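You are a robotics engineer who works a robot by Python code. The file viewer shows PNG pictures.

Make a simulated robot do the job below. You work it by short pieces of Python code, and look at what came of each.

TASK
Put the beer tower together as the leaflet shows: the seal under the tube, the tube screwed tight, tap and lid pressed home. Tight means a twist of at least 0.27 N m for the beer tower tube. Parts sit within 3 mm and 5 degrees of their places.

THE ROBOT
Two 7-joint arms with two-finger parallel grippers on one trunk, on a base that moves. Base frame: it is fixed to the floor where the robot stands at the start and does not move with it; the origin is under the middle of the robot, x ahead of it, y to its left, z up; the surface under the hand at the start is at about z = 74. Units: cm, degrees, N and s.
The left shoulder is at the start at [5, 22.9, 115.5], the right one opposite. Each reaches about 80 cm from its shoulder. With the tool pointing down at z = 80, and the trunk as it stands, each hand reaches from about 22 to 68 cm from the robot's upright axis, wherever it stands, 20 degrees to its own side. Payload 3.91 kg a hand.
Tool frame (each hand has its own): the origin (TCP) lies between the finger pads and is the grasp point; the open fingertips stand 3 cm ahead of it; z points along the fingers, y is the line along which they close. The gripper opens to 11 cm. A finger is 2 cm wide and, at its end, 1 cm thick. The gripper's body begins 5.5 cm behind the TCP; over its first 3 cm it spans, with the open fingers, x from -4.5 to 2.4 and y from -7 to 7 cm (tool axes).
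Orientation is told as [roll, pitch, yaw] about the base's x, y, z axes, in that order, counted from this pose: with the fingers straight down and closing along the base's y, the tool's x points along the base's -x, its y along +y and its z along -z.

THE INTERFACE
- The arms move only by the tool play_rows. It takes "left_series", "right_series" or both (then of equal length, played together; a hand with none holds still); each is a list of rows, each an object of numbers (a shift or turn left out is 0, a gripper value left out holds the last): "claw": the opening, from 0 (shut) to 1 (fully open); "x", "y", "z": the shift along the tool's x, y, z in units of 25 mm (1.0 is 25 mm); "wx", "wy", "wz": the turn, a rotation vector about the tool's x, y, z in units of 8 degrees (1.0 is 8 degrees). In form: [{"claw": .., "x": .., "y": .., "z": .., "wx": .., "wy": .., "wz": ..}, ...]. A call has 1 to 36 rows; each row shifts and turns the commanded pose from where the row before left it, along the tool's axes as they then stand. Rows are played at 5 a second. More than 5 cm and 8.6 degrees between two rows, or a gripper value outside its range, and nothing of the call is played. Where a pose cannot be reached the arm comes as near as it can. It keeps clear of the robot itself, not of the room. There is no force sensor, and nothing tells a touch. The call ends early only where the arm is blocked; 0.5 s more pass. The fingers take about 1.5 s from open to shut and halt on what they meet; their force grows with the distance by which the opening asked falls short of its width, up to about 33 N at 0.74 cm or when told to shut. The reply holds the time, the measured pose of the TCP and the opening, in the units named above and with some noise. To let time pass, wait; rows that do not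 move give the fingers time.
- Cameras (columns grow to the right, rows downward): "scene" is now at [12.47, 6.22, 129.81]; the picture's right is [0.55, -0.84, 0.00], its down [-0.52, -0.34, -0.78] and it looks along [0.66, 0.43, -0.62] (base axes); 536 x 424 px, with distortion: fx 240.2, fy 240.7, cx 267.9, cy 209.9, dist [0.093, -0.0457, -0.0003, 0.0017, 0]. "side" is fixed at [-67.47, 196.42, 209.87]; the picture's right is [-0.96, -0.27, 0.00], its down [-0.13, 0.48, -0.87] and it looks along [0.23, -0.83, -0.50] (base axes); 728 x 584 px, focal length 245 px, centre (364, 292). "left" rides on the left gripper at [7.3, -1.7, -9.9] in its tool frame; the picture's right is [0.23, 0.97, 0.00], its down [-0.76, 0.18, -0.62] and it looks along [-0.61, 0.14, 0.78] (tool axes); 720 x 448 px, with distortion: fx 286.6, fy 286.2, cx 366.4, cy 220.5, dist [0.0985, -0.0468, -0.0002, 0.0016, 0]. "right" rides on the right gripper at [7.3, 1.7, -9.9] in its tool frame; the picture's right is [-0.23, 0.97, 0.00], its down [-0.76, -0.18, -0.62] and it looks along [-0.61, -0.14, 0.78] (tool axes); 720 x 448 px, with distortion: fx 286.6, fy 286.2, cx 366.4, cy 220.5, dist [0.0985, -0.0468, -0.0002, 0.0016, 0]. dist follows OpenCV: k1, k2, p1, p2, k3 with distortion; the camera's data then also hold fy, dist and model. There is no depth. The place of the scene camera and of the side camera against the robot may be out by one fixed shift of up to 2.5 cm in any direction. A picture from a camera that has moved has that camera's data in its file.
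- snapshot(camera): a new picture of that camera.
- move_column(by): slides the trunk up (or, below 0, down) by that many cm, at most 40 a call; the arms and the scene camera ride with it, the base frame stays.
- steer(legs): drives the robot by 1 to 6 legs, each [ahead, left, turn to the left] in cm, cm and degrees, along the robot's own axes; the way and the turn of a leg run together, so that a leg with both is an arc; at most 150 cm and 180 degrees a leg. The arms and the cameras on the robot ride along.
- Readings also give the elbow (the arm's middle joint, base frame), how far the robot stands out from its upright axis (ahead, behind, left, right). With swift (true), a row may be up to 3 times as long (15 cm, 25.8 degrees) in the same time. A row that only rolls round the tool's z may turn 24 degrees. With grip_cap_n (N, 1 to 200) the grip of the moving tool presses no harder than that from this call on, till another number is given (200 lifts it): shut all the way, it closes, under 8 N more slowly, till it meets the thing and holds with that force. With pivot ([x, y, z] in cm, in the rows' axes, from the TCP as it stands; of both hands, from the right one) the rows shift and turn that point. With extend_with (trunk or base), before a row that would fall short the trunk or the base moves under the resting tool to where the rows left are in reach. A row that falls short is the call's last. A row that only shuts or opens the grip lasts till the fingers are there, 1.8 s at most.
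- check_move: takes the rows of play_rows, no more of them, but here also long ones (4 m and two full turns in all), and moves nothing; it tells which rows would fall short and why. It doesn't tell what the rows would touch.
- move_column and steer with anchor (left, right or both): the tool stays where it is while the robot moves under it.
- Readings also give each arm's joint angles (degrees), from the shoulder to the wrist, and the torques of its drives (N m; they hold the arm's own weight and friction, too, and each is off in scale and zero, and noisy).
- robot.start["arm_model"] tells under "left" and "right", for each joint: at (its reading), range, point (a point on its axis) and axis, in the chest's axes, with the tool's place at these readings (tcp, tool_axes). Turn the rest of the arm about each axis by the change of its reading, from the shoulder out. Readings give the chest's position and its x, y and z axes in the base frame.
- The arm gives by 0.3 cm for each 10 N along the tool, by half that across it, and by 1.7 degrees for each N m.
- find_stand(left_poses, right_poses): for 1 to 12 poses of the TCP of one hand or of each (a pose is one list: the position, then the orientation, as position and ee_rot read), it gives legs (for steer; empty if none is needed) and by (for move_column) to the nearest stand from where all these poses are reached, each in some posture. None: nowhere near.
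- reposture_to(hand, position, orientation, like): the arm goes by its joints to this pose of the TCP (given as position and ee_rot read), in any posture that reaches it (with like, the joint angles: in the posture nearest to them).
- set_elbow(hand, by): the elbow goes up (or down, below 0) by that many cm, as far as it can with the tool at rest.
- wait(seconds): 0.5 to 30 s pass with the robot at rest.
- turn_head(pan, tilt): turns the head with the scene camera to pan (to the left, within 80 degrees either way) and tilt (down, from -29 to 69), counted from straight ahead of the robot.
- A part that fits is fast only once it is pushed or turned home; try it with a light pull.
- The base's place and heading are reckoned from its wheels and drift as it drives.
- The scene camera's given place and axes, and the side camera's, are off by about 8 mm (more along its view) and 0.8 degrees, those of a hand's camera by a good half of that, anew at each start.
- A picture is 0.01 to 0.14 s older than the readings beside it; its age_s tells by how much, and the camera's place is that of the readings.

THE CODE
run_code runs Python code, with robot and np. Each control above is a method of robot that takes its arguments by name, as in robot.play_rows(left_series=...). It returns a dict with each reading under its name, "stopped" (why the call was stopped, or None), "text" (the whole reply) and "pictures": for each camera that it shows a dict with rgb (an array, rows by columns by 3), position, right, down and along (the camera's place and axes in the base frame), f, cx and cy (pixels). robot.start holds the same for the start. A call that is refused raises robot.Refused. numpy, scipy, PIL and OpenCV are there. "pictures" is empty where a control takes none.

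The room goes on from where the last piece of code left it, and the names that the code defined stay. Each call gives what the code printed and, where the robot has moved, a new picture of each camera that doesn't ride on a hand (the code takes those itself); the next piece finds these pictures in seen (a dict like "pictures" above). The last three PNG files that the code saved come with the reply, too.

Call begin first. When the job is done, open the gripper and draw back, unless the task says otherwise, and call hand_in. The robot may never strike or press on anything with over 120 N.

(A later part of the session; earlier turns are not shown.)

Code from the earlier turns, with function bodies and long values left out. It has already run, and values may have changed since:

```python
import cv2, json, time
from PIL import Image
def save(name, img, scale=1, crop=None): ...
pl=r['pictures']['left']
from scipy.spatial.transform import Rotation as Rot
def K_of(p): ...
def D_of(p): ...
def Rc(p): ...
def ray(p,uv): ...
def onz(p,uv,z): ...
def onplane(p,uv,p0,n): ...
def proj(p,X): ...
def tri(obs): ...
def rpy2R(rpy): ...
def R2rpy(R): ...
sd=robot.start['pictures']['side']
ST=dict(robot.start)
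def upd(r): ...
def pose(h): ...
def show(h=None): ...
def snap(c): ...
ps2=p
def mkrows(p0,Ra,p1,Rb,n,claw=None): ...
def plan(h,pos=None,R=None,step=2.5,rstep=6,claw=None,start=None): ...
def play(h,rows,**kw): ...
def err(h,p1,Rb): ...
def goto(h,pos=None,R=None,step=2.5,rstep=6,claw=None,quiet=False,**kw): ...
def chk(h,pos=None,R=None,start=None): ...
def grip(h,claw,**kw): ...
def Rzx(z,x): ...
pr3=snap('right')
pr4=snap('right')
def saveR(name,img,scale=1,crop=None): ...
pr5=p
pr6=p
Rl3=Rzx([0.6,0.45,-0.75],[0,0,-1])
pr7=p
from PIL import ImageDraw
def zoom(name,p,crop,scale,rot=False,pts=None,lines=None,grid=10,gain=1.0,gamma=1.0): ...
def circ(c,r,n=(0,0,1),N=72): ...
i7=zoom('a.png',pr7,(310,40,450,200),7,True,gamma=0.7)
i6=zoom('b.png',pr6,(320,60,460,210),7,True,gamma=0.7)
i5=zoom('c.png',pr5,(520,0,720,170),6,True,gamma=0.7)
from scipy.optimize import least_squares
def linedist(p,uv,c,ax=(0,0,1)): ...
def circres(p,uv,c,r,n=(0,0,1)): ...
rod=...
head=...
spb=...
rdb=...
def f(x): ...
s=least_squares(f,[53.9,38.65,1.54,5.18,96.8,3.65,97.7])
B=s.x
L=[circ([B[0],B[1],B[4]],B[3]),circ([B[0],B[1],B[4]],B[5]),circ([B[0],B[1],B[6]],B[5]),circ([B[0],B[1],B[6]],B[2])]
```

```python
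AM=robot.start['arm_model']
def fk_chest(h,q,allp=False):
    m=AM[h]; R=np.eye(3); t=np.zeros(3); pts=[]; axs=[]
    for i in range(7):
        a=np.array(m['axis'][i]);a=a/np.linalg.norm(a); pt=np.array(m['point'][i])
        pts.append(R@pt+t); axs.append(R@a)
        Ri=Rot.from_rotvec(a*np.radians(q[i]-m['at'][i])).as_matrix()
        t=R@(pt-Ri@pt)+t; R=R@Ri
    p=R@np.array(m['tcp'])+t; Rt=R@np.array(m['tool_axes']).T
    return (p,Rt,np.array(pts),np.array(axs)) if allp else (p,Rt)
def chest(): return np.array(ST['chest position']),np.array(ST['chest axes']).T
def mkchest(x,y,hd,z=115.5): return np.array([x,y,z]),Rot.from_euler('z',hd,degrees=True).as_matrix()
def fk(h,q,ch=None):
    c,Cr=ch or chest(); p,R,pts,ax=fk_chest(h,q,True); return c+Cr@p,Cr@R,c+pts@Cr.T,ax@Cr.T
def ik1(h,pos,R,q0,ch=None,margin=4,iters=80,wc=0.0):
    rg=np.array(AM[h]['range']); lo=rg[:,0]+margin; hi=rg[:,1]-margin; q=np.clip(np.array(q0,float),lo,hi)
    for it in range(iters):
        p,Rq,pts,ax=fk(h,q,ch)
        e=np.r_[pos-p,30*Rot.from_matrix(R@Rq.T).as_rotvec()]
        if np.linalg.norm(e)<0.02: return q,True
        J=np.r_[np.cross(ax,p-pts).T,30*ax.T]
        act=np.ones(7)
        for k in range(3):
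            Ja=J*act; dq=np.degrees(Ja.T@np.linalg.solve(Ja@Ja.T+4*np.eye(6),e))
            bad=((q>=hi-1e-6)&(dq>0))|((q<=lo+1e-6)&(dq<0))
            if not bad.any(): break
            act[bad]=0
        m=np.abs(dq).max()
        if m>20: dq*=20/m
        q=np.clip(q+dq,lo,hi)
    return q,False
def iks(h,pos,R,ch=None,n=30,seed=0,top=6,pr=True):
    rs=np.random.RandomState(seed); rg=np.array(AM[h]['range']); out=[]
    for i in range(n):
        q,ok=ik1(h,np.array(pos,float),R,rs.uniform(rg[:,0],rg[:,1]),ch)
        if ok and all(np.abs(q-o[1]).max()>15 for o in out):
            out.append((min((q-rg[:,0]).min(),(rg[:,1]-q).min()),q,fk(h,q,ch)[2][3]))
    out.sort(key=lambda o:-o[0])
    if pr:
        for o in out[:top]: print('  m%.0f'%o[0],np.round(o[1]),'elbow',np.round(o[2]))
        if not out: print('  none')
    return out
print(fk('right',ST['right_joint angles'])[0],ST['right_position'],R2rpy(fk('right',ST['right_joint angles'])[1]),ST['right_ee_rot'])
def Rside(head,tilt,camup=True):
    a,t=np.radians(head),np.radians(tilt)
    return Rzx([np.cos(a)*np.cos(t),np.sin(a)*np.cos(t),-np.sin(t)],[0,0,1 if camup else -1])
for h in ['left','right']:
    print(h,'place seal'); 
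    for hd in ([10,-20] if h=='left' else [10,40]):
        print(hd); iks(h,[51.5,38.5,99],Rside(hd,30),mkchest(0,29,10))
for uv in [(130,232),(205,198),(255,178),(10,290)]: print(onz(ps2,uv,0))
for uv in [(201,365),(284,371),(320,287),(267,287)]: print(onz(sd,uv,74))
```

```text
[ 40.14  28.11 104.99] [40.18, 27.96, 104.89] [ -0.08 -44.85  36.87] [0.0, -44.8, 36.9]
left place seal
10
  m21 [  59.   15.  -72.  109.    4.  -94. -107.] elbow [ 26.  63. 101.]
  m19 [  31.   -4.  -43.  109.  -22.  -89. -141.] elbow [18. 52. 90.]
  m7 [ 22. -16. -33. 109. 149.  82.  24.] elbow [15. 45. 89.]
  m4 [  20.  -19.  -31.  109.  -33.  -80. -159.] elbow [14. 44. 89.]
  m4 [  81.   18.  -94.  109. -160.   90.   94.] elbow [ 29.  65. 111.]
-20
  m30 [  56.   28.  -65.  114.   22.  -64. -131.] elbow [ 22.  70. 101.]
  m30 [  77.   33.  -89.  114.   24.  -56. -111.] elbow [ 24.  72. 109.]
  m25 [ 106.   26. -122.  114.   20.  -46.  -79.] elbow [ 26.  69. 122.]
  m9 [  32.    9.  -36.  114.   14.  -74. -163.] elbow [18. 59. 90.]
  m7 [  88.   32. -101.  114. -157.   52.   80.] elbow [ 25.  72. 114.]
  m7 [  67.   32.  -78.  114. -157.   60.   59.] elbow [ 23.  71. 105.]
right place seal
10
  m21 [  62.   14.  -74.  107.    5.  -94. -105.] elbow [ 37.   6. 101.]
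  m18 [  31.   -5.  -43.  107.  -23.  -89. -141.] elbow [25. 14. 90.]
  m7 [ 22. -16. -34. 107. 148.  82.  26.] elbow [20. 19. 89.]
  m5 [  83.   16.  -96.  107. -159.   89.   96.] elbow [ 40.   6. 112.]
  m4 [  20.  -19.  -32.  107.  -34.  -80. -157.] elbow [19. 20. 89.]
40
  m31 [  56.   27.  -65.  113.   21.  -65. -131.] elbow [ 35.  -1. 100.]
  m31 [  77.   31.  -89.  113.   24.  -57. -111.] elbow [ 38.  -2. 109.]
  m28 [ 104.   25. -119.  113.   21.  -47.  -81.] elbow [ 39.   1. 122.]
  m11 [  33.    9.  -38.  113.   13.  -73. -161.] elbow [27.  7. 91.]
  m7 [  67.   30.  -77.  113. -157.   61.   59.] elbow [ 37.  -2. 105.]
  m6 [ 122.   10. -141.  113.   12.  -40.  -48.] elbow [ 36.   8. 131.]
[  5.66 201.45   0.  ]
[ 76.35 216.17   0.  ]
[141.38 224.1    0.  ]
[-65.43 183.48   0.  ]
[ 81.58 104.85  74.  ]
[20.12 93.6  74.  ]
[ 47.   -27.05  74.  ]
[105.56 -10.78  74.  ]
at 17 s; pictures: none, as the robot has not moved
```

```python
goto('right',[33,10,112],Rl3)
goto('right',[28,-18,118],[0,0,0])
goto('left',[24,36,122],[0,0,0])
r=upd(robot.steer(legs=[[-18,0,0],[0,135,0]])); show(); print(ST['stands out'])
r=upd(robot.turn_head(pan=-15,tilt=40))
```

```text
right at [32.86, 10.07, 112.06] [0.0, -45.2, 36.9] err [ 0.14 -0.07 -0.06] [-0.12  0.16 -0.03] w 11.01 q [94.9, 5.3, -72.2, 124.8, -120.5, 94.9, -102.0]
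right at [28.0, -17.92, 117.95] [0.0, -0.1, -0.2] err [ 0.   -0.08  0.05] [0.  0.1 0.2] w 11.01 q [120.2, 50.8, -75.2, 124.9, -50.8, 107.9, -96.7]
left at [23.84, 36.01, 121.97] [0.2, 0.0, 0.1] err [ 0.16 -0.01  0.03] [-0.2 -0.  -0.1] w 11.0 q [30.2, 133.2, 0.2, 119.3, 140.4, -98.7, 21.4]
left [4.78, 172.71, 121.9] [0.0, -0.2, 1.2] w 11.0 q [30.4, 133.1, 0.0, 119.3, 140.4, -98.8, 21.3] el [-23.26, 181.95, 134.68]
right [9.86, 118.81, 118.04] [-0.1, -0.3, 1.1] w 11.01 q [120.2, 50.8, -75.2, 125.0, -51.0, 107.9, -96.7] el [5.54, 91.13, 126.59]
t 37.1 base [-18.27, 136.0, 1.1] chest [-18.49, 136.18, 115.58] stopped None
[32.4, 29.5, 52.8, 52.1]
at 39 s; pictures: scene, side
```

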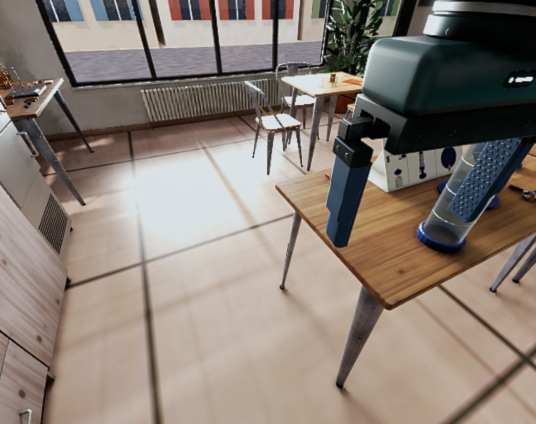

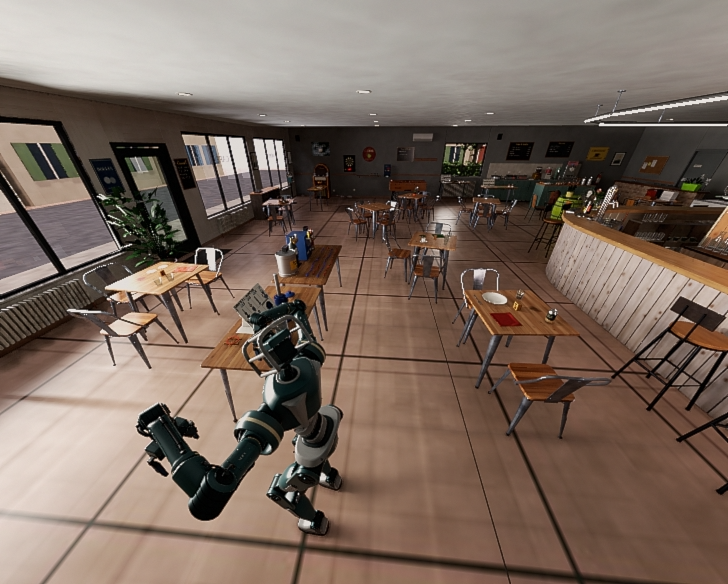

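```python
r=upd(robot.steer(legs=[[68,3,0],[0,0,-81]])); show(); print(ST['stands out'])
r=upd(robot.turn_head(pan=10,tilt=42))
p=snap('scene'); ps3=p; zoom('a.png',p,(150,100,400,300),5)
```

```text
left [90.27, 125.09, 122.04] [-0.1, -0.1, -77.6] w 11.0 q [30.4, 133.1, 0.1, 119.3, 140.4, -98.8, 21.3] el [93.64, 154.31, 134.65]
right [38.25, 109.6, 117.94] [0.0, -0.3, -77.6] w 11.01 q [120.2, 50.8, -75.2, 125.0, -51.0, 107.9, -96.8] el [10.31, 108.24, 126.53]
t 46.0 base [49.69, 140.88, -77.8] chest [49.86, 140.73, 115.45] stopped None
[32.4, 29.5, 52.7, 52.2]
at 47 s; pictures: scene, side, a.png
```

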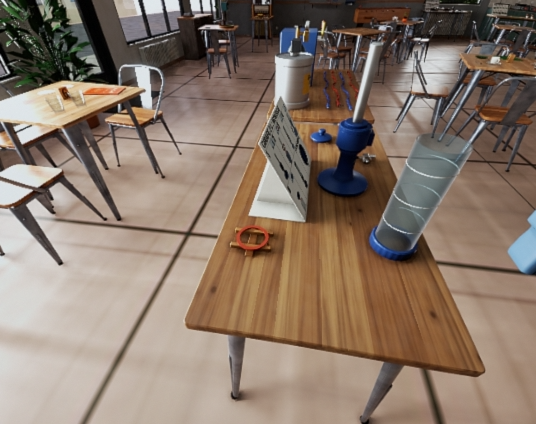

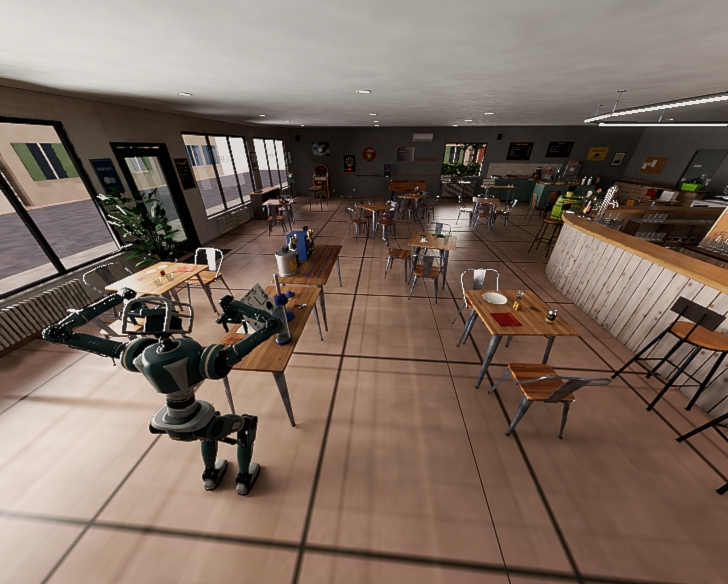

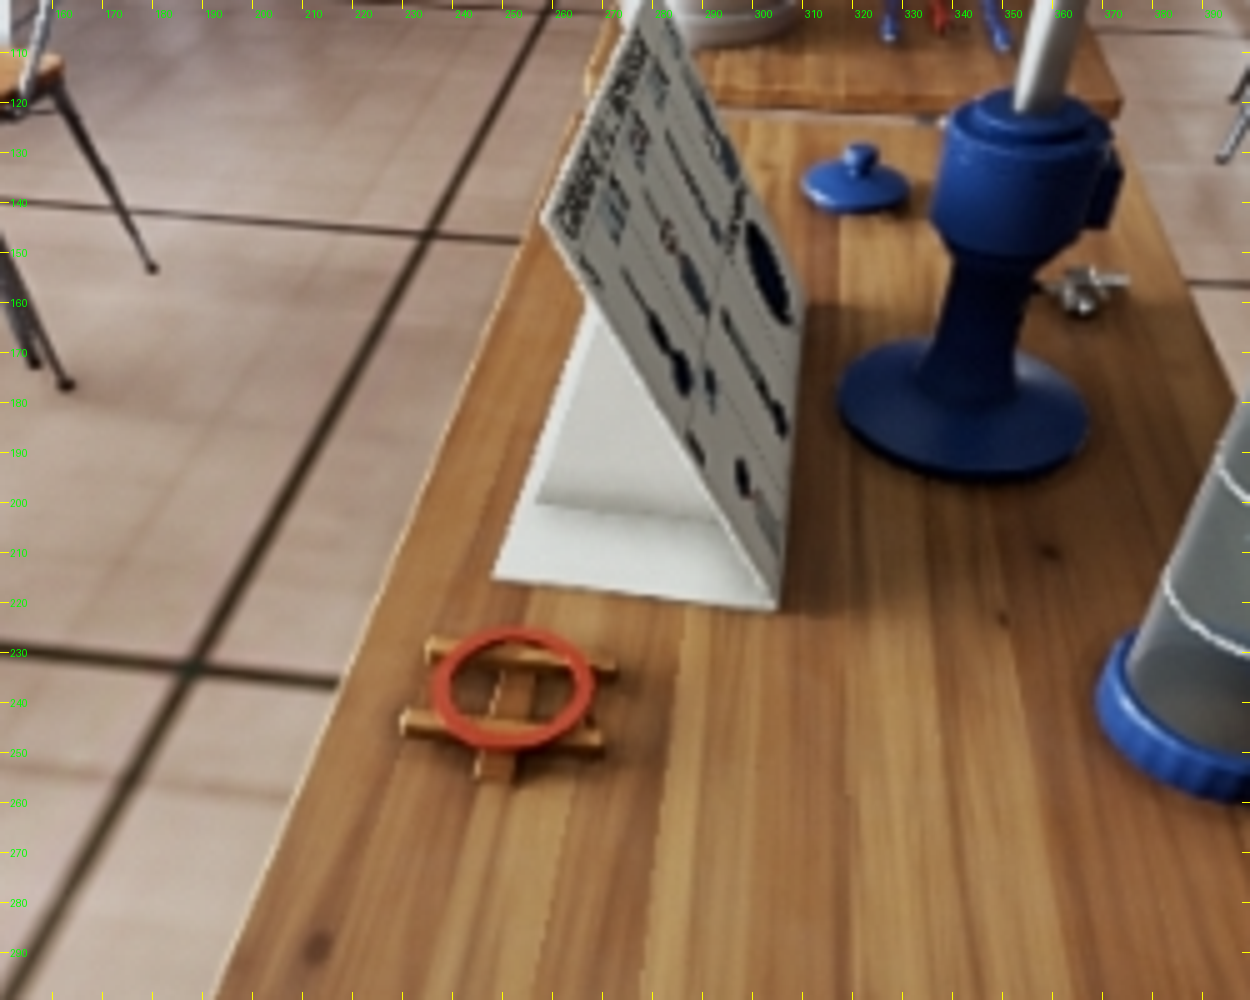

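```python
sc=onz(ps3,(252.3,237.3),76); print('seal',sc, onz(ps3,(236,237),76),onz(ps3,(268.5,237),76))
print('base foot',onz(ps3,(342,181),75),'tube',onz(ps3,(393,241),75))
for uv in [(185,325),(484,373),(305,221),(248.5,215)]: print(onz(ps3,uv,74))
iks('left',sc+[0,2,1.5],Rside(-79,30)); print()
iks('left',sc+[-1,10,18],Rside(-79,40));
```

```text
seal [76.75 86.12 76.  ] [81.21 87.83 76.  ] [72.41 84.21 76.  ]
base foot [57.57 46.31 75.  ] tube [39.15 70.95 75.  ]
[ 80.45 113.17  74.  ]
[22.41 98.39 74.  ]
[64.75 71.68 74.  ]
[82.95 76.13 74.  ]
  m55 [ 40.  33. -74.  89. -13. -52. -97.] elbow [ 92. 127.  95.]
  m43 [  19.   20.  -40.   89.  -17.  -46. -127.] elbow [ 85. 132.  88.]
  m17 [  10.    3.  -17.   89.  -16.  -40. -155.] elbow [ 76. 134.  85.]
  m4 [  7. -19.   6.  89.  -9. -35. 168.] elbow [ 65. 133.  87.]

  m19 [  18.   16.  -25.  125.    1.  -89. -152.] elbow [ 83. 132.  87.]
  m19 [  28.   30.  -38.  125.    9.  -88. -135.] elbow [ 91. 130.  92.]
  m8 [  74.   48.  -92.  125. -156.   76.   85.] elbow [ 99. 125. 109.]
  m5 [  13.    2.  -16.  125.   -7.  -88. -167.] elbow [ 76. 132.  86.]
  m4 [  57.   46.  -72.  125. -160.   81.   73.] elbow [ 98. 127. 103.]
at 47 s; pictures: none, as the robot has not moved
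```

```python
def repost(h,pos,R,like=None):
    kw=dict(hand=h,position=[float(v) for v in pos],orientation=[float(v) for v in R2rpy(R)])
    if like is not None: kw['like']=[float(v) for v in like]
    r=upd(robot.reposture_to(**kw)); show(h); return r
Rs=Rside(-79,25)
q,ok=ik1('left',np.array([80,94,106.]),Rs,[60,35,-75,115,0,-80,-105]); print(q,ok)
repost('left',[80,94,106],Rs,q)
goto('left',[75.5,94,92],Rside(-79,35))
p=snap('left'); pl2=p; save('l.png',p['rgb'],2)
```

```text
[  64.9    53.58  -64.74  128.43   20.9   -77.1  -110.66] True
left [80.0, 93.9, 106.08] [-0.6, 65.0, 100.6] w 11.0 q [65.1, 53.4, -64.0, 128.5, 21.6, -78.0, -111.4] el [100.39, 127.61, 107.58]
t 50.6 base [49.69, 140.88, -77.7] chest [49.87, 140.63, 115.07] stopped None
left at [75.44, 94.14, 91.92] [0.1, 55.1, 100.9] err [ 0.06 -0.14  0.08] [ 0.11 -0.04  0.18] w 11.0 q [53.4, 44.4, -73.5, 120.7, 10.4, -76.1, -105.1]
at 52 s; pictures: scene, side, l.png
```

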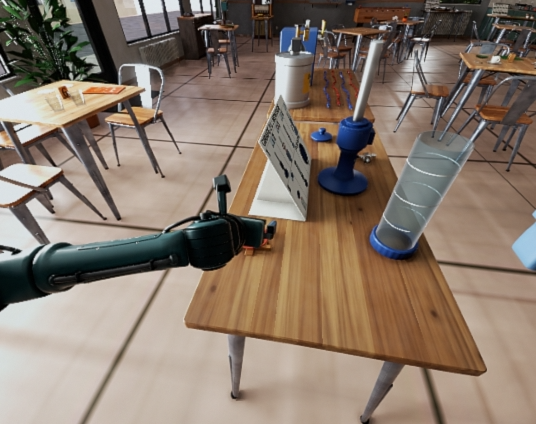

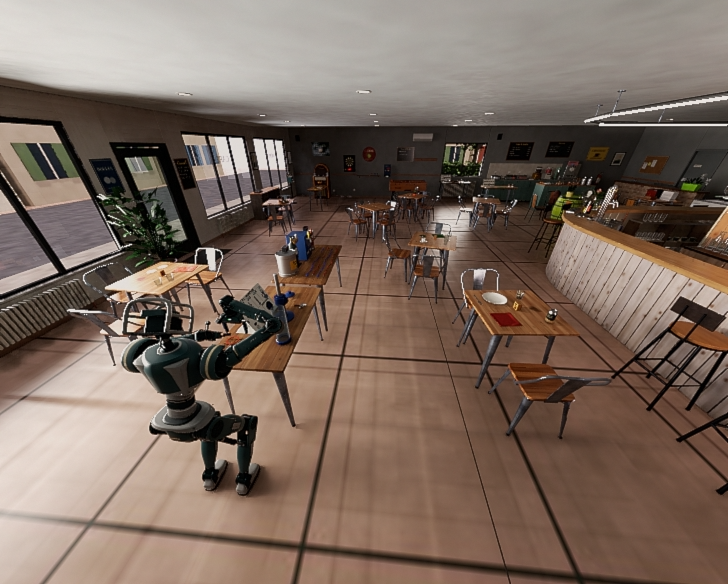

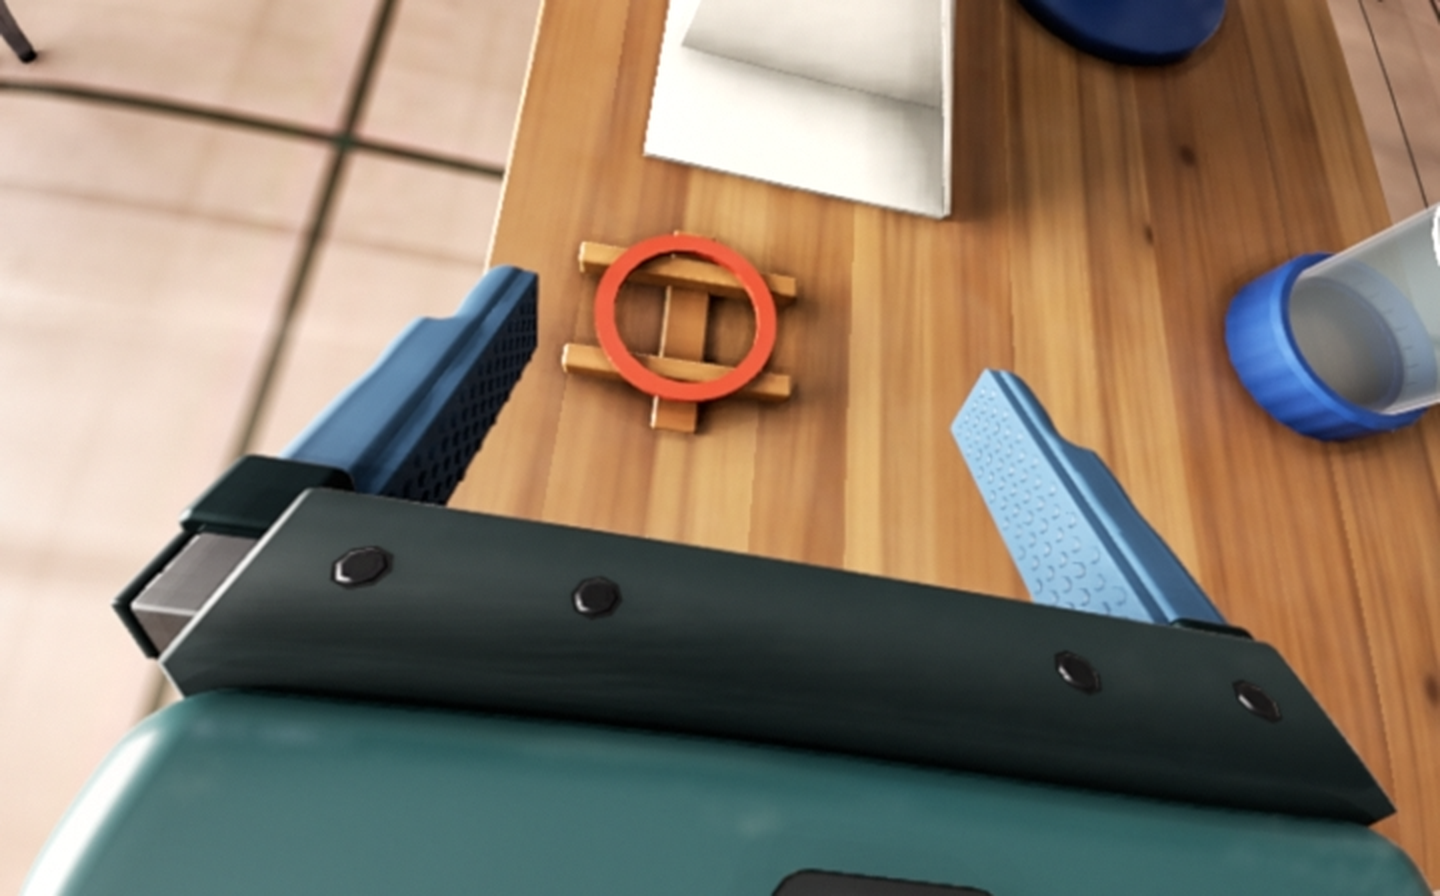

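```python
CAMN={'left':dict(t=np.array([7.3,-1.7,-9.9])),'right':dict(t=np.array([7.3,1.7,-9.9]))}
def snaph(h):
    p=dict(snap(h)); p['tp'],p['tR']=pose(h); p['h']=h; return p
pl2=snaph('left')
P,Rr=pose('left')
print('cam in tool',Rr.T@(pl2['position']-P)); print(Rr.T@Rc(pl2))
views=[pl2]
cen=np.array([76.8,86.3,76])
def lookpose(h,target,head,tilt,dist,roll=0,camup=True,off=22):
    # tool pose such that the target lies in the free part of the picture at dist from camera
    R=Rside(head,tilt,camup)@Rot.from_euler('z',roll,degrees=True).as_matrix()
    a=np.radians(off); d=np.array([-np.sin(a),(0.09 if h=='left' else -0.09),np.cos(a)]); d/=np.linalg.norm(d)
    return np.array(target)-R@(CAMN[h]['t']+d*dist),R
q=ST['left_joint angles']; cand=[]
for hd,tl,ds,ro in [(-79,30,22,0),(-115,35,24,0),(-120,45,26,25),(-79,55,24,0),(-50,45,26,-15),(-50,30,25,0),(-79,35,27,-35),(-79,20,28,0)]:
    P,R=lookpose('left',cen,hd,tl,ds,ro); q,ok=ik1('left',P,R,q); print(P,ok,np.round(q)); cand.append((P,R))
```

```text
cam in tool [ 7.28 -1.66 -9.89]
[[ 0.23 -0.76 -0.61]
 [ 0.97  0.18  0.14]
 [ 0.   -0.62  0.78]]
[75.43 94.76 81.99] True [ 42.  42. -79. 111. -12. -66. -94.]
[81.05 94.35 84.39] True [  70.   61. -102.  105.   27.  -14. -129.]
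[80.54 93.67 87.7 ] True [ 108.   48. -142.  105.   50.   -7. -157.]
[76.16 91.96 86.99] True [  84.   40. -105.  106.   43.  -63.  -99.]
[72.31 93.57 87.5 ] True [ 75.  25. -99. 104.  31. -95. -53.]
[70.53 94.62 84.35] True [  74.   17. -112.  101.   17. -102.  -56.]
[76.79 97.76 86.15] True [  75.   48. -112.  122.    4.  -70.  -42.]
[ 74.94 100.12  84.41] True [  74.   40. -127.  121.  -20.  -84.  -60.]
at 52 s; pictures: none, as the robot has not moved
```

```python
for P,R in cand:
    goto('left',P,R); upd(robot.wait(seconds=0.5)); views.append(snaph('left'))
def montage(name,ps,cols=3,scale=0.66):
    ims=[np.array(Image.fromarray(p['rgb']).resize((int(p['rgb'].shape[1]*scale),int(p['rgb'].shape[0]*scale)),Image.LANCZOS)) for p in ps]
    while len(ims)%cols: ims.append(np.zeros_like(ims[0]))
    save(name,np.vstack([np.hstack(ims[i:i+cols]) for i in range(0,len(ims),cols)]))
montage('m.png',views)
```

```text
left at [75.48, 94.58, 81.99] [0.1, 59.9, 101.1] err [-0.05  0.18  0.  ] [-0.09 -0.07 -0.01] w 11.0 q [41.9, 41.8, -79.1, 110.0, -11.4, -65.3, -94.4]
left at [81.14, 94.55, 84.42] [0.3, 55.0, 65.5] err [-0.09 -0.2  -0.03] [-0.07 -0.16 -0.25] w 11.0 q [69.4, 60.9, -101.6, 104.9, 27.1, -14.1, -129.6]
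left at [80.34, 93.64, 87.81] [-23.1, 40.1, 26.3] err [ 0.2   0.03 -0.11] [ 0.24 -0.15  0.17] w 11.0 q [108.5, 47.5, -142.7, 104.6, 45.6, -6.9, -151.8]
left at [76.18, 91.87, 86.93] [-0.1, 35.1, 100.9] err [-0.02  0.09  0.06] [0.08 0.1  0.04] w 11.0 q [88.3, 38.3, -111.4, 105.4, 44.5, -59.8, -95.8]
left at [72.2, 93.65, 87.49] [14.2, 43.2, 150.8] err [ 0.11 -0.08  0.01] [-0.14  0.22 -0.26] w 11.0 q [79.3, 24.0, -103.9, 103.9, 34.3, -93.6, -50.0]
left at [70.55, 94.65, 84.35] [0.4, 60.2, 130.3] err [-0.02 -0.03 -0.  ] [ 0.28 -0.02  0.05] w 11.0 q [77.3, 15.5, -116.5, 101.2, 21.0, -100.3, -51.7]
left at [76.82, 97.75, 86.03] [39.4, 42.3, 151.7] err [-0.03  0.01  0.12] [0.12 0.11 0.03] w 11.0 q [80.5, 45.9, -117.8, 121.9, 4.3, -69.9, -38.3]
left at [75.03, 100.09, 84.55] [0.3, 69.8, 101.0] err [-0.09  0.03 -0.14] [-0.18 -0.14  0.28] w 11.0 q [73.7, 40.3, -125.9, 121.2, -19.8, -83.6, -60.5]
at 72 s; pictures: scene, side, m.png
```

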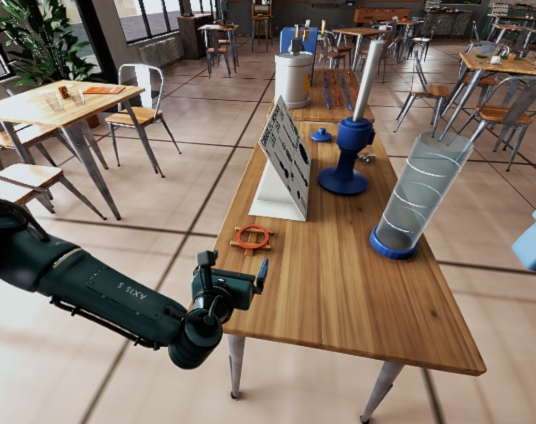

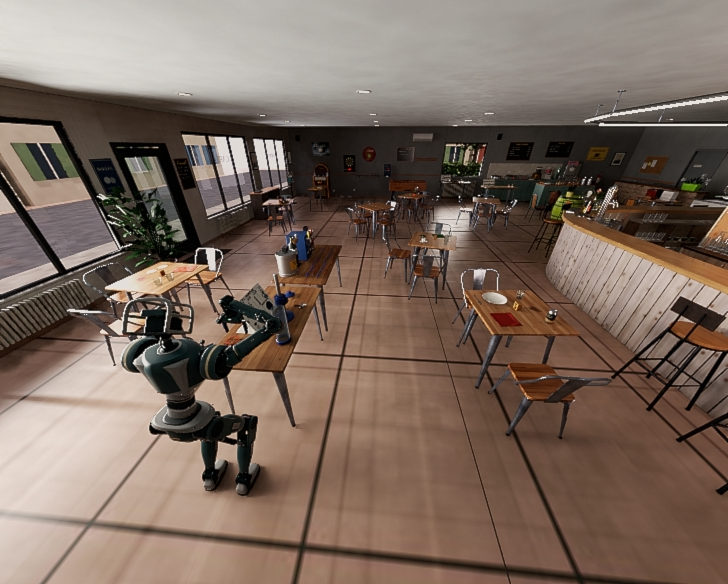

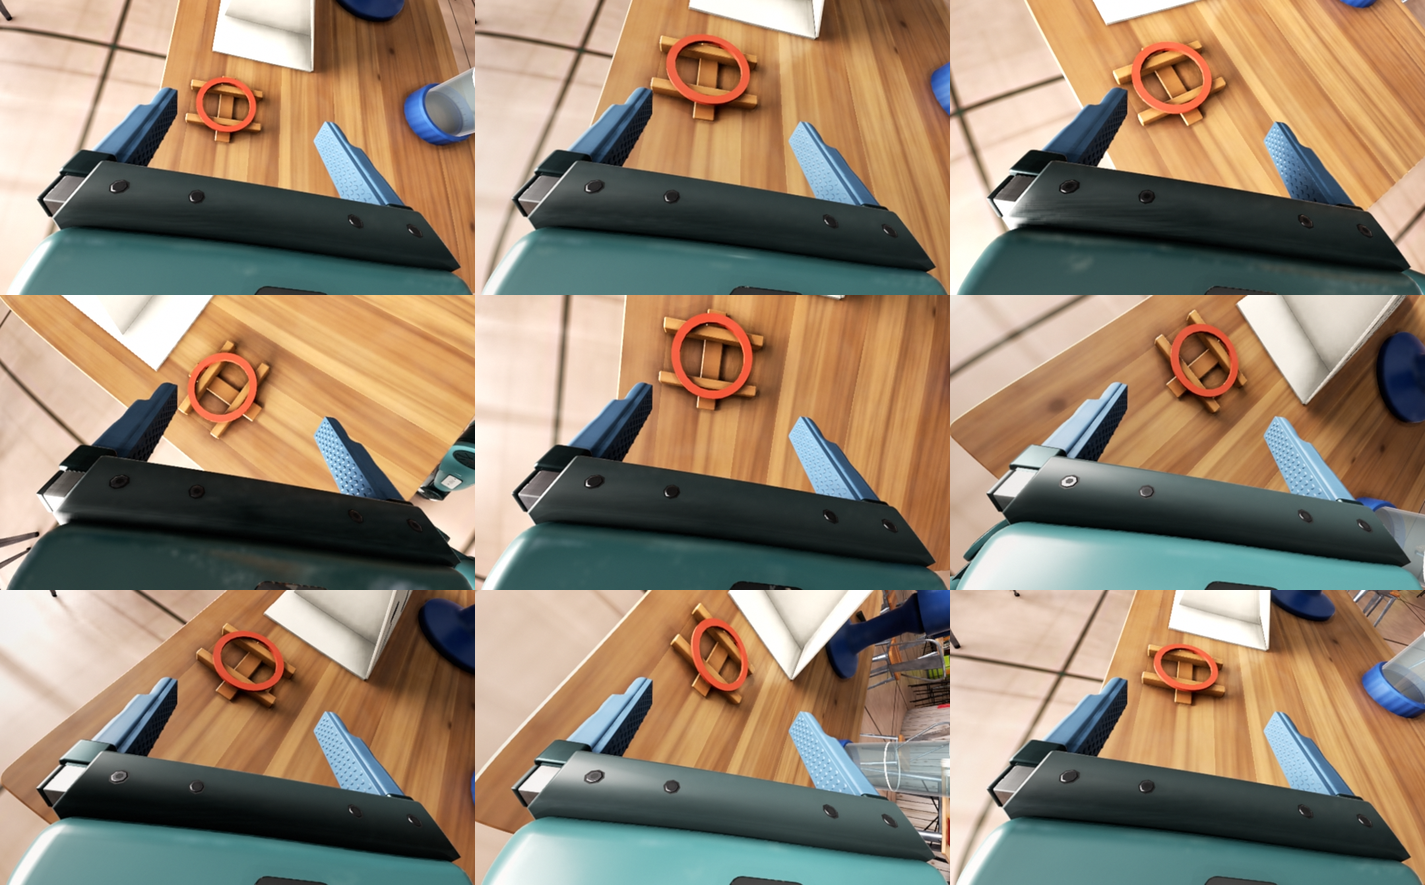

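```python
def rays(p,uv):
    uv=np.asarray(uv,float).reshape(-1,1,2)
    n=cv2.undistortPointsIter(uv,K_of(p),D_of(p),None,None,(cv2.TERM_CRITERIA_COUNT|cv2.TERM_CRITERIA_EPS,30,1e-9))[:,0]
    return np.c_[n,np.ones(len(n))]
def corr(p,c):
    q=dict(p); Rn=Rc(p)@Rot.from_rotvec(np.radians(c[3:6])).as_matrix()
    q['position']=p['position']+Rc(p)@np.array(c[:3]); q['right'],q['down'],q['along']=Rn.T; return q
def ringpts(p):
    im=p['rgb'].astype(np.float32)+1; s=(im[...,0]-im[...,1])/im[...,0]
    s[im[...,0]<110]=0
    S=4; su=cv2.resize(s,None,fx=S,fy=S,interpolation=cv2.INTER_CUBIC)
    m=(su>0.50).astype(np.uint8); m=cv2.morphologyEx(m,cv2.MORPH_OPEN,np.ones((9,9),np.uint8))
    cs,hi=cv2.findContours(m,cv2.RETR_CCOMP,cv2.CHAIN_APPROX_NONE)
    i=max([k for k in range(len(cs)) if hi[0][k][3]<0],key=lambda k:cv2.contourArea(cs[k]))
    ch=[k for k in range(len(cs)) if hi[0][k][3]==i]
    o=(cs[i][::12,0]+0.5)/S-0.5
    inn=(cs[max(ch,key=lambda k:cv2.contourArea(cs[k]))][::12,0]+0.5)/S-0.5 if ch else np.zeros((0,2))
    return o,inn
RP=[ringpts(p) for p in views]; print([(len(a),len(b)) for a,b in RP])
RR=[(rays(p,a),rays(p,b)) for p,(a,b) in zip(views,RP)]
def ringres(p,no,ni,cx,cy,zt,ro,ri,th):
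    out=[]
    for n,r,fn in((no,ro,np.min),(ni,ri,np.max)):
        d=n@Rc(p).T; o=p['position']; rr=[]
        for z in(zt,zt-th):
            X=o+d*((z-o[2])/d[:,2])[:,None]; rr.append(np.hypot(X[:,0]-cx,X[:,1]-cy))
        out.append(fn(rr,axis=0)-r)
    return np.concatenate(out)
def fr(x,cal):
    c=x[6:12] if cal else np.zeros(6)
    r=[ringres(corr(p,c),a,b,*x[:6])/0.1 for p,(a,b) in zip(views,RR)]
    return np.concatenate(r+[x[6:9]/0.3*4,x[9:12]/0.4*4])
for cal in(0,1):
    s=least_squares(fr,np.r_[76.8,86.3,76,4.7,3.9,0.4,np.zeros(6)],args=(cal,),loss='soft_l1'); print(s.x,np.sqrt(np.mean(s.fun**2))*0.1)
ringfit=s.x
p=corr(views[1],s.x[6:]); x=s.x
zoom('a.png',p,(250,20,450,200),6,lines=[circ(x[:3],x[3]),circ(x[:3],x[4]),circ(x[:3]-[0,0,x[5]],x[3])])
def tool2w(p,X): return p['tp']+np.atleast_2d(X)@p['tR'].T
ft=[[a,b,3] for a in(-1,1) for b in(-5.5,5.5)]
zoom('b.png',p,(200,100,600,320),3,pts=tool2w(p,ft))
print(proj(p,tool2w(p,ft)),proj(views[1],tool2w(p,ft)))
```

```text
[(90, 69), (119, 93), (117, 97), (109, 86), (131, 102), (110, 86), (103, 79), (100, 77), (87, 69)]
[78.5  83.65 76.33  4.77  3.75  0.01  0.    0.    0.    0.    0.    0.  ] 0.35643379246389495
[79.3  83.69 75.88  4.83  3.83  0.06 -0.7   0.15  0.02  0.4  -0.32 -0.14] 0.13109473772498237
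[[266.36 172.05]
 [469.85 212.9 ]
 [266.78 133.93]
 [487.86 182.11]] [[250.04 173.11]
 [454.96 213.46]
 [248.94 135.02]
 [471.65 183.05]]
at 72 s; pictures: a.png, b.png
```

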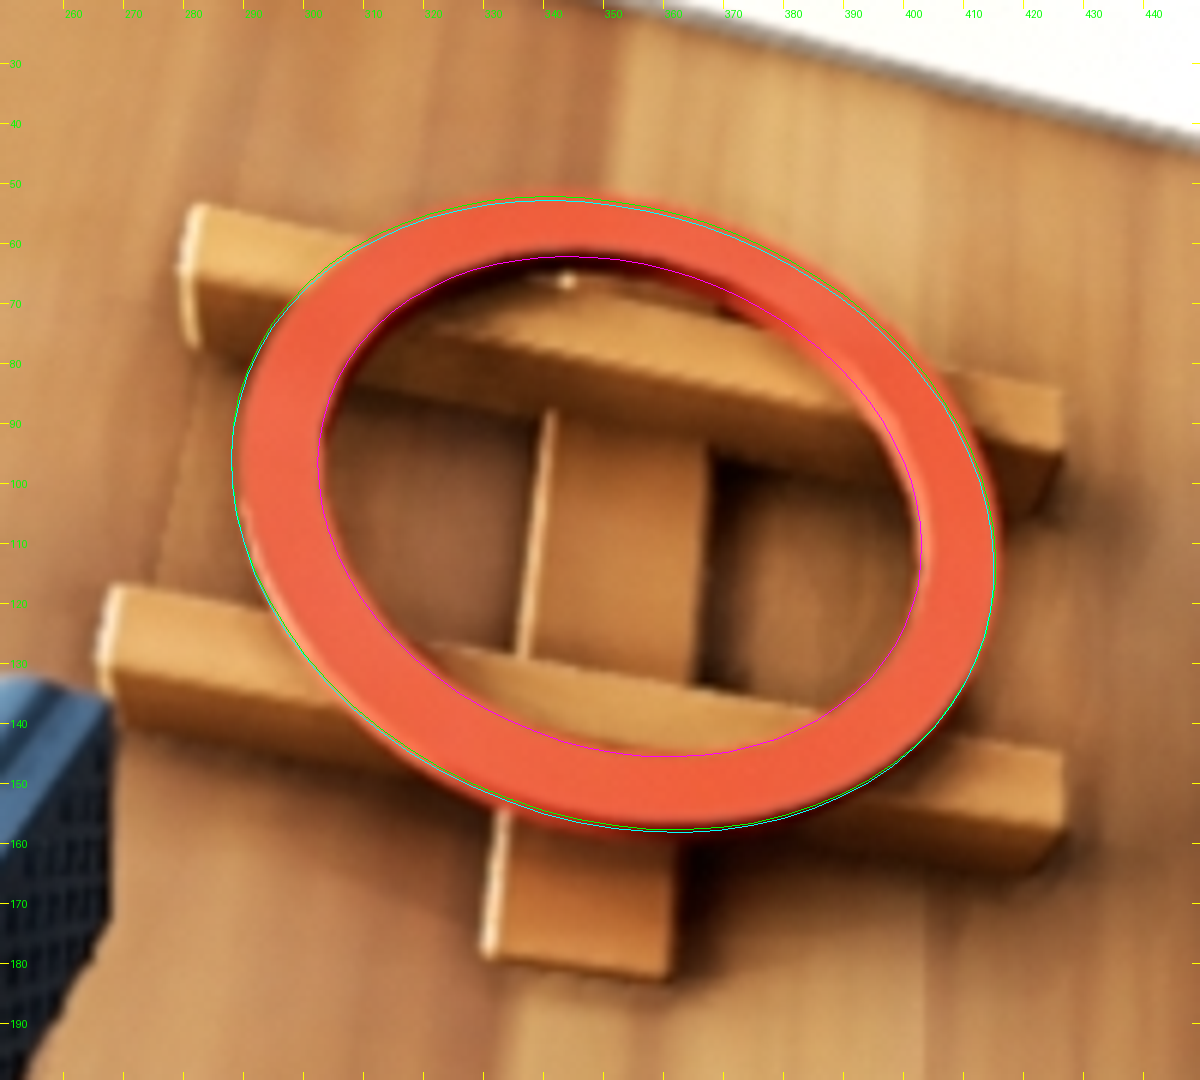

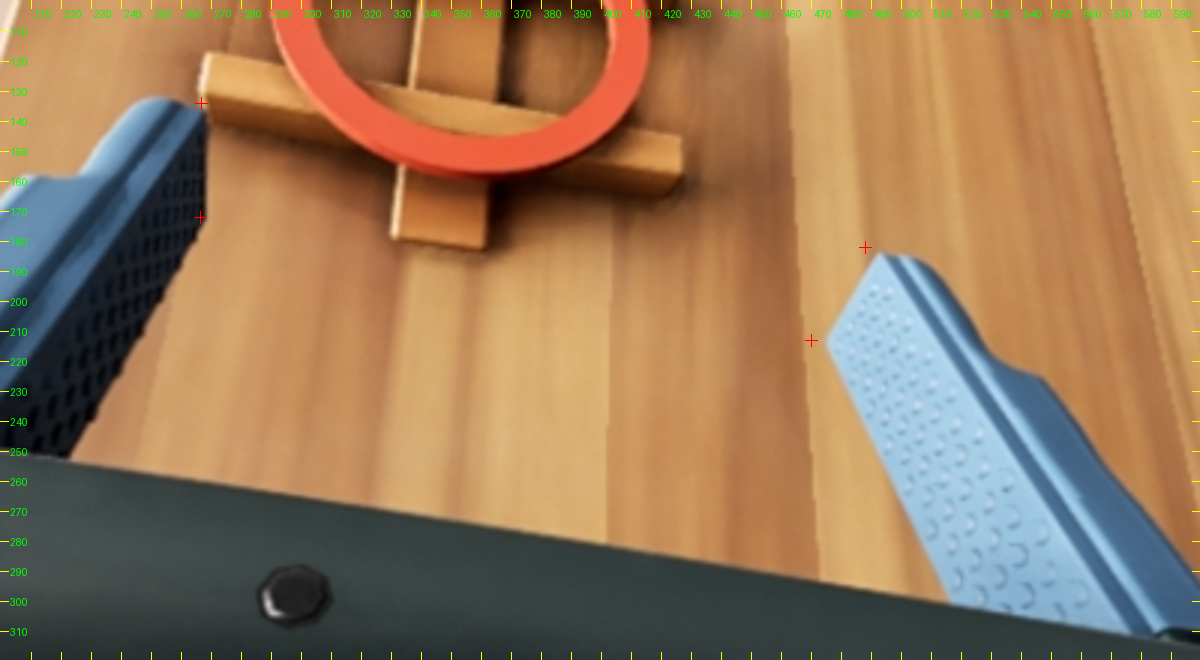

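```python
def two(name,p,c1,c2,sc,**kw):
    zoom('t1.png',p,c1,sc,grid=5,**kw); zoom('t2.png',p,c2,sc,grid=5,**kw)
    save(name,np.hstack([np.array(Image.open('t1.png')),np.array(Image.open('t2.png'))]))
    import os; os.remove('t1.png'); os.remove('t2.png')
two('a.png',views[4],(240,125,290,195),(460,170,510,240),12,gamma=0.6)
two('b.png',pr3,(235,165,285,235),(470,110,520,180),12,gamma=0.6)
```

```text
at 72 s; pictures: a.png, b.png
```

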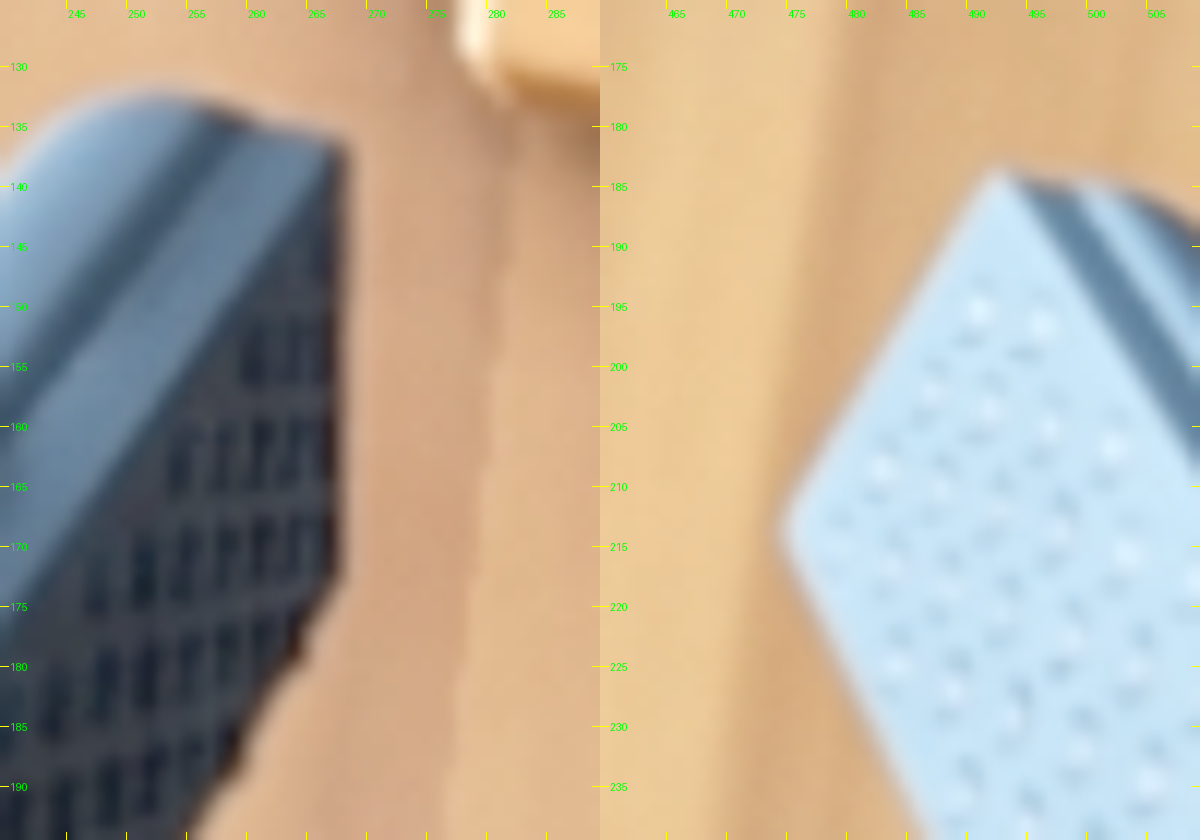

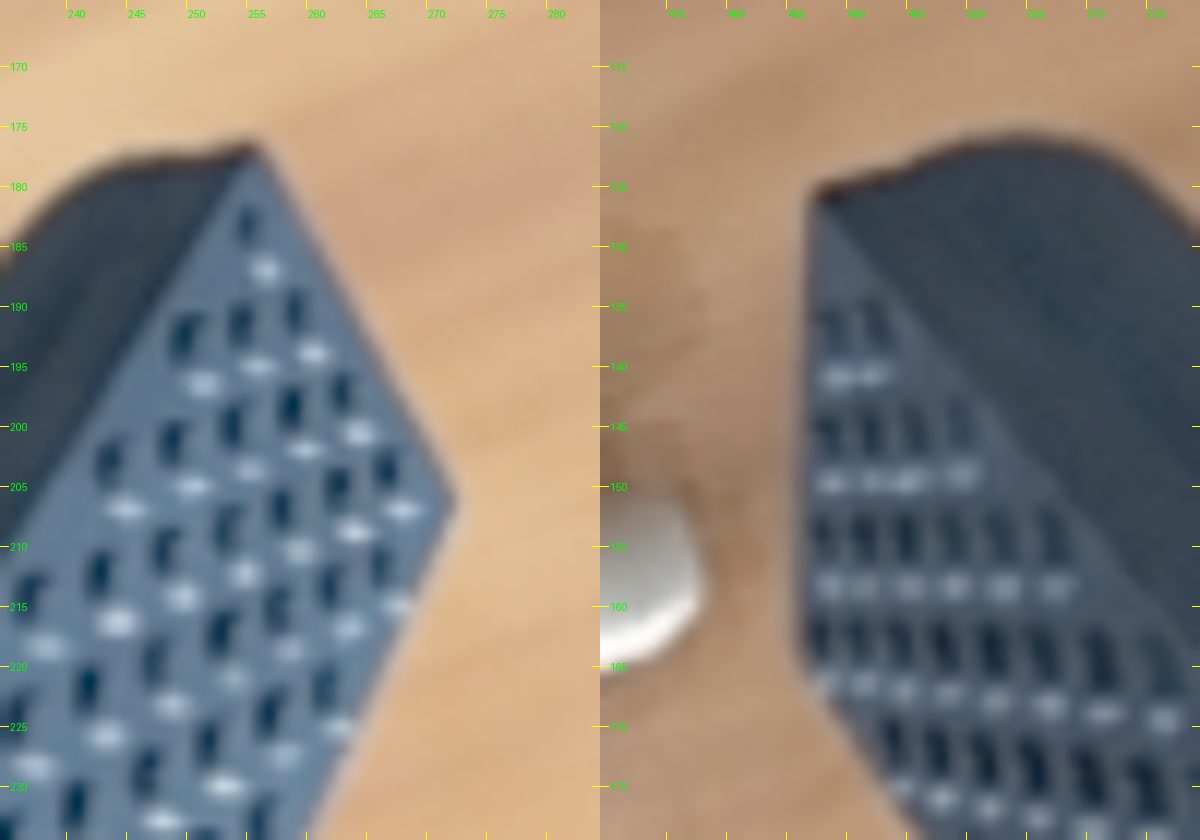

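```python
FT={'left':np.array([(268.0,172.8),(474.3,213.5),(268.7,136.0),(492.3,182.9)]),'right':np.array([(272.8,206.3),(486.0,164.5),(256.2,176.0),(486.8,125.0)])}
def toolcam(p):
    q=dict(p); q['position']=p['tR'].T@(p['position']-p['tp']); q['right'],q['down'],q['along']=(p['tR'].T@Rc(p)).T; return q
def meantoolcam(vs):
    ts=[toolcam(v) for v in vs]; q=dict(ts[0]); q['position']=np.mean([t['position'] for t in ts],0)
    q['right'],q['down'],q['along']=Rot.from_matrix([Rc(t) for t in ts]).mean().as_matrix().T
    print('toolcam',q['position'],np.std([t['position'] for t in ts],0)); return q
TC={'left':meantoolcam(views)}
def gmask(h):
    m=np.full((448,720),255,np.uint8)
    poly=np.array([(0,448),(0,395),(70,335),(45,295),(115,220),(205,148),(245,122),(278,130),(278,180),(240,245),(500,288),(465,215),(488,172),(520,180),(560,225),(645,310),(710,405),(720,448)])
    if h=='right': poly=np.c_[748-poly[:,0],poly[:,1]-10]
    cv2.fillPoly(m,[poly.astype(np.int32)],0); m[400:]=0; return m
def tracks(vs,h,cal,thr=2.5):
    sift=cv2.SIFT_create(contrastThreshold=0.015); F=[]
    for v in vs:
        k,d=sift.detectAndCompute(cv2.cvtColor(v['rgb'],cv2.COLOR_RGB2GRAY),gmask(h)); F.append((np.array([q.pt for q in k]),d))
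    bf=cv2.BFMatcher(); M=[]
    for i in range(len(vs)):
        for j in range(i+1,len(vs)):
            pi,pj=corr(vs[i],cal),corr(vs[j],cal)
            for m,n in bf.knnMatch(F[i][1],F[j][1],k=2):
                if m.distance<0.72*n.distance:
                    a,b=F[i][0][m.queryIdx]-0.25,F[j][0][m.trainIdx]-0.25
                    X,_=tri([(pi,a),(pj,b)])
                    if (X-pi['position'])@pi['along']>8 and (X-pj['position'])@pj['along']>8 and np.linalg.norm(proj(pi,X)[0]-a)<thr and np.linalg.norm(proj(pj,X)[0]-b)<thr:
                        M.append((i,j,a,b))
    return M
def prepM(vs,M):
    out={}
    for i,j,a,b in M: out.setdefault((i,j),[]).append((a,b))
    return {k:(rays(vs[k[0]],[a for a,b in v]),rays(vs[k[1]],[b for a,b in v])) for k,v in out.items()}
def epires(ps,PM):
    r=[]
    for (i,j),(na,nb) in PM.items():
        da=na@Rc(ps[i]).T; db=nb@Rc(ps[j]).T; da/=np.linalg.norm(da,axis=1)[:,None]; db/=np.linalg.norm(db,axis=1)[:,None]
        t=ps[j]['position']-ps[i]['position']; t=t/np.linalg.norm(t)
        e=(np.cross(da,db)@t)/np.sqrt((np.cross(t,da)**2).sum(1)+(np.cross(t,db)**2).sum(1))
        r.append(e*286)
    return np.concatenate(r)
def jit(p,e):
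    q=dict(p); dR=Rot.from_rotvec(np.radians(e[3:6])).as_matrix()
    q['position']=p['tp']+e[:3]+dR@(p['position']-p['tp']); q['right'],q['down'],q['along']=(dR@Rc(p)).T; return q
def ftres(h,c,g):
    pts=np.array([[a*(1+g[0]),b*(5.5+g[1]),3+g[2]] for a in(-1,1) for b in(-1,1)])
    return np.r_[((proj(corr(TC[h],c),pts)-FT[h])/0.5).ravel(),g/0.05]
M=tracks(views,'left',ringfit[6:]); print(len(M)); PM=prepM(views,M)
def fall(x):
    c=x[6:12]; g=x[12:15]; E=x[15:].reshape(-1,6)
    ps=[jit(corr(v,c),e) for v,e in zip(views,E)]
    r=[ringres(p,a,b,*x[:6])/0.15 for p,(a,b) in zip(ps,RR)]
    return np.concatenate(r+[epires(ps,PM)/0.8,c[:3]/0.4,c[3:]/0.4,ftres('left',c,g),(E[:,:3]/0.05).ravel(),(E[:,3:]/0.12).ravel()])
s=least_squares(fall,np.r_[ringfit,np.zeros(3+6*len(views))],loss='soft_l1',f_scale=2)
print(s.x[:15]); print(s.x[15:].reshape(-1,6)); print(ftres('left',s.x[6:12],s.x[12:15]))
print('sd',np.sqrt(np.diag(np.linalg.inv(s.jac.T@s.jac)))[:15])
CAL={'left':s.x[6:12].copy()}; RING=s.x[:6].copy()
```

```text
toolcam [ 7.34 -1.64 -9.91] [0.08 0.07 0.06]
1522
[79.24 83.79 75.87  4.72  3.74  0.07 -0.65 -0.07  0.52  0.15 -0.49 -0.04 -0.04 -0.07  0.05]
[[-0.04  0.05 -0.09  0.03  0.03 -0.01]
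 [ 0.02  0.12  0.04 -0.05 -0.06  0.11]
 [-0.06  0.07  0.03  0.05  0.02 -0.02]
 [-0.07  0.04 -0.05 -0.    0.1   0.02]
 [ 0.03 -0.06  0.05 -0.01  0.01 -0.09]
 [ 0.02 -0.01  0.04  0.08  0.02 -0.03]
 [ 0.01 -0.03 -0.01 -0.06  0.03 -0.01]
 [ 0.   -0.04 -0.01  0.08 -0.03 -0.08]
 [ 0.06 -0.14 -0.01 -0.11  0.04  0.07]]
[ 0.07  0.34 -0.26  0.16 -0.71 -0.68 -0.23  0.94 -0.79 -1.35  1.03]
sd [0.04 0.06 0.09 0.03 0.02 0.02 0.03 0.05 0.14 0.1  0.1  0.11 0.02 0.05 0.05]
at 72 s; pictures: none, as the robot has not moved
```

```python
def C(p): return corr(p,CAL[p['h']])
v1,v4,v8,v2=[C(views[i]) for i in(1,4,8,2)]
j1=zoom('a.png',v1,(250,20,450,200),6,lines=[circ(RING[:3],4.75),circ(RING[:3],3.8)])
j4=zoom('b.png',v4,(260,0,460,190),6,lines=[circ(RING[:3],4.75),circ(RING[:3],3.8)])
j8=zoom('c.png',v8,(270,60,440,190),7,lines=[circ(RING[:3],4.75),circ(RING[:3],3.8)])
```

```text
at 72 s; pictures: a.png, b.png, c.png
```

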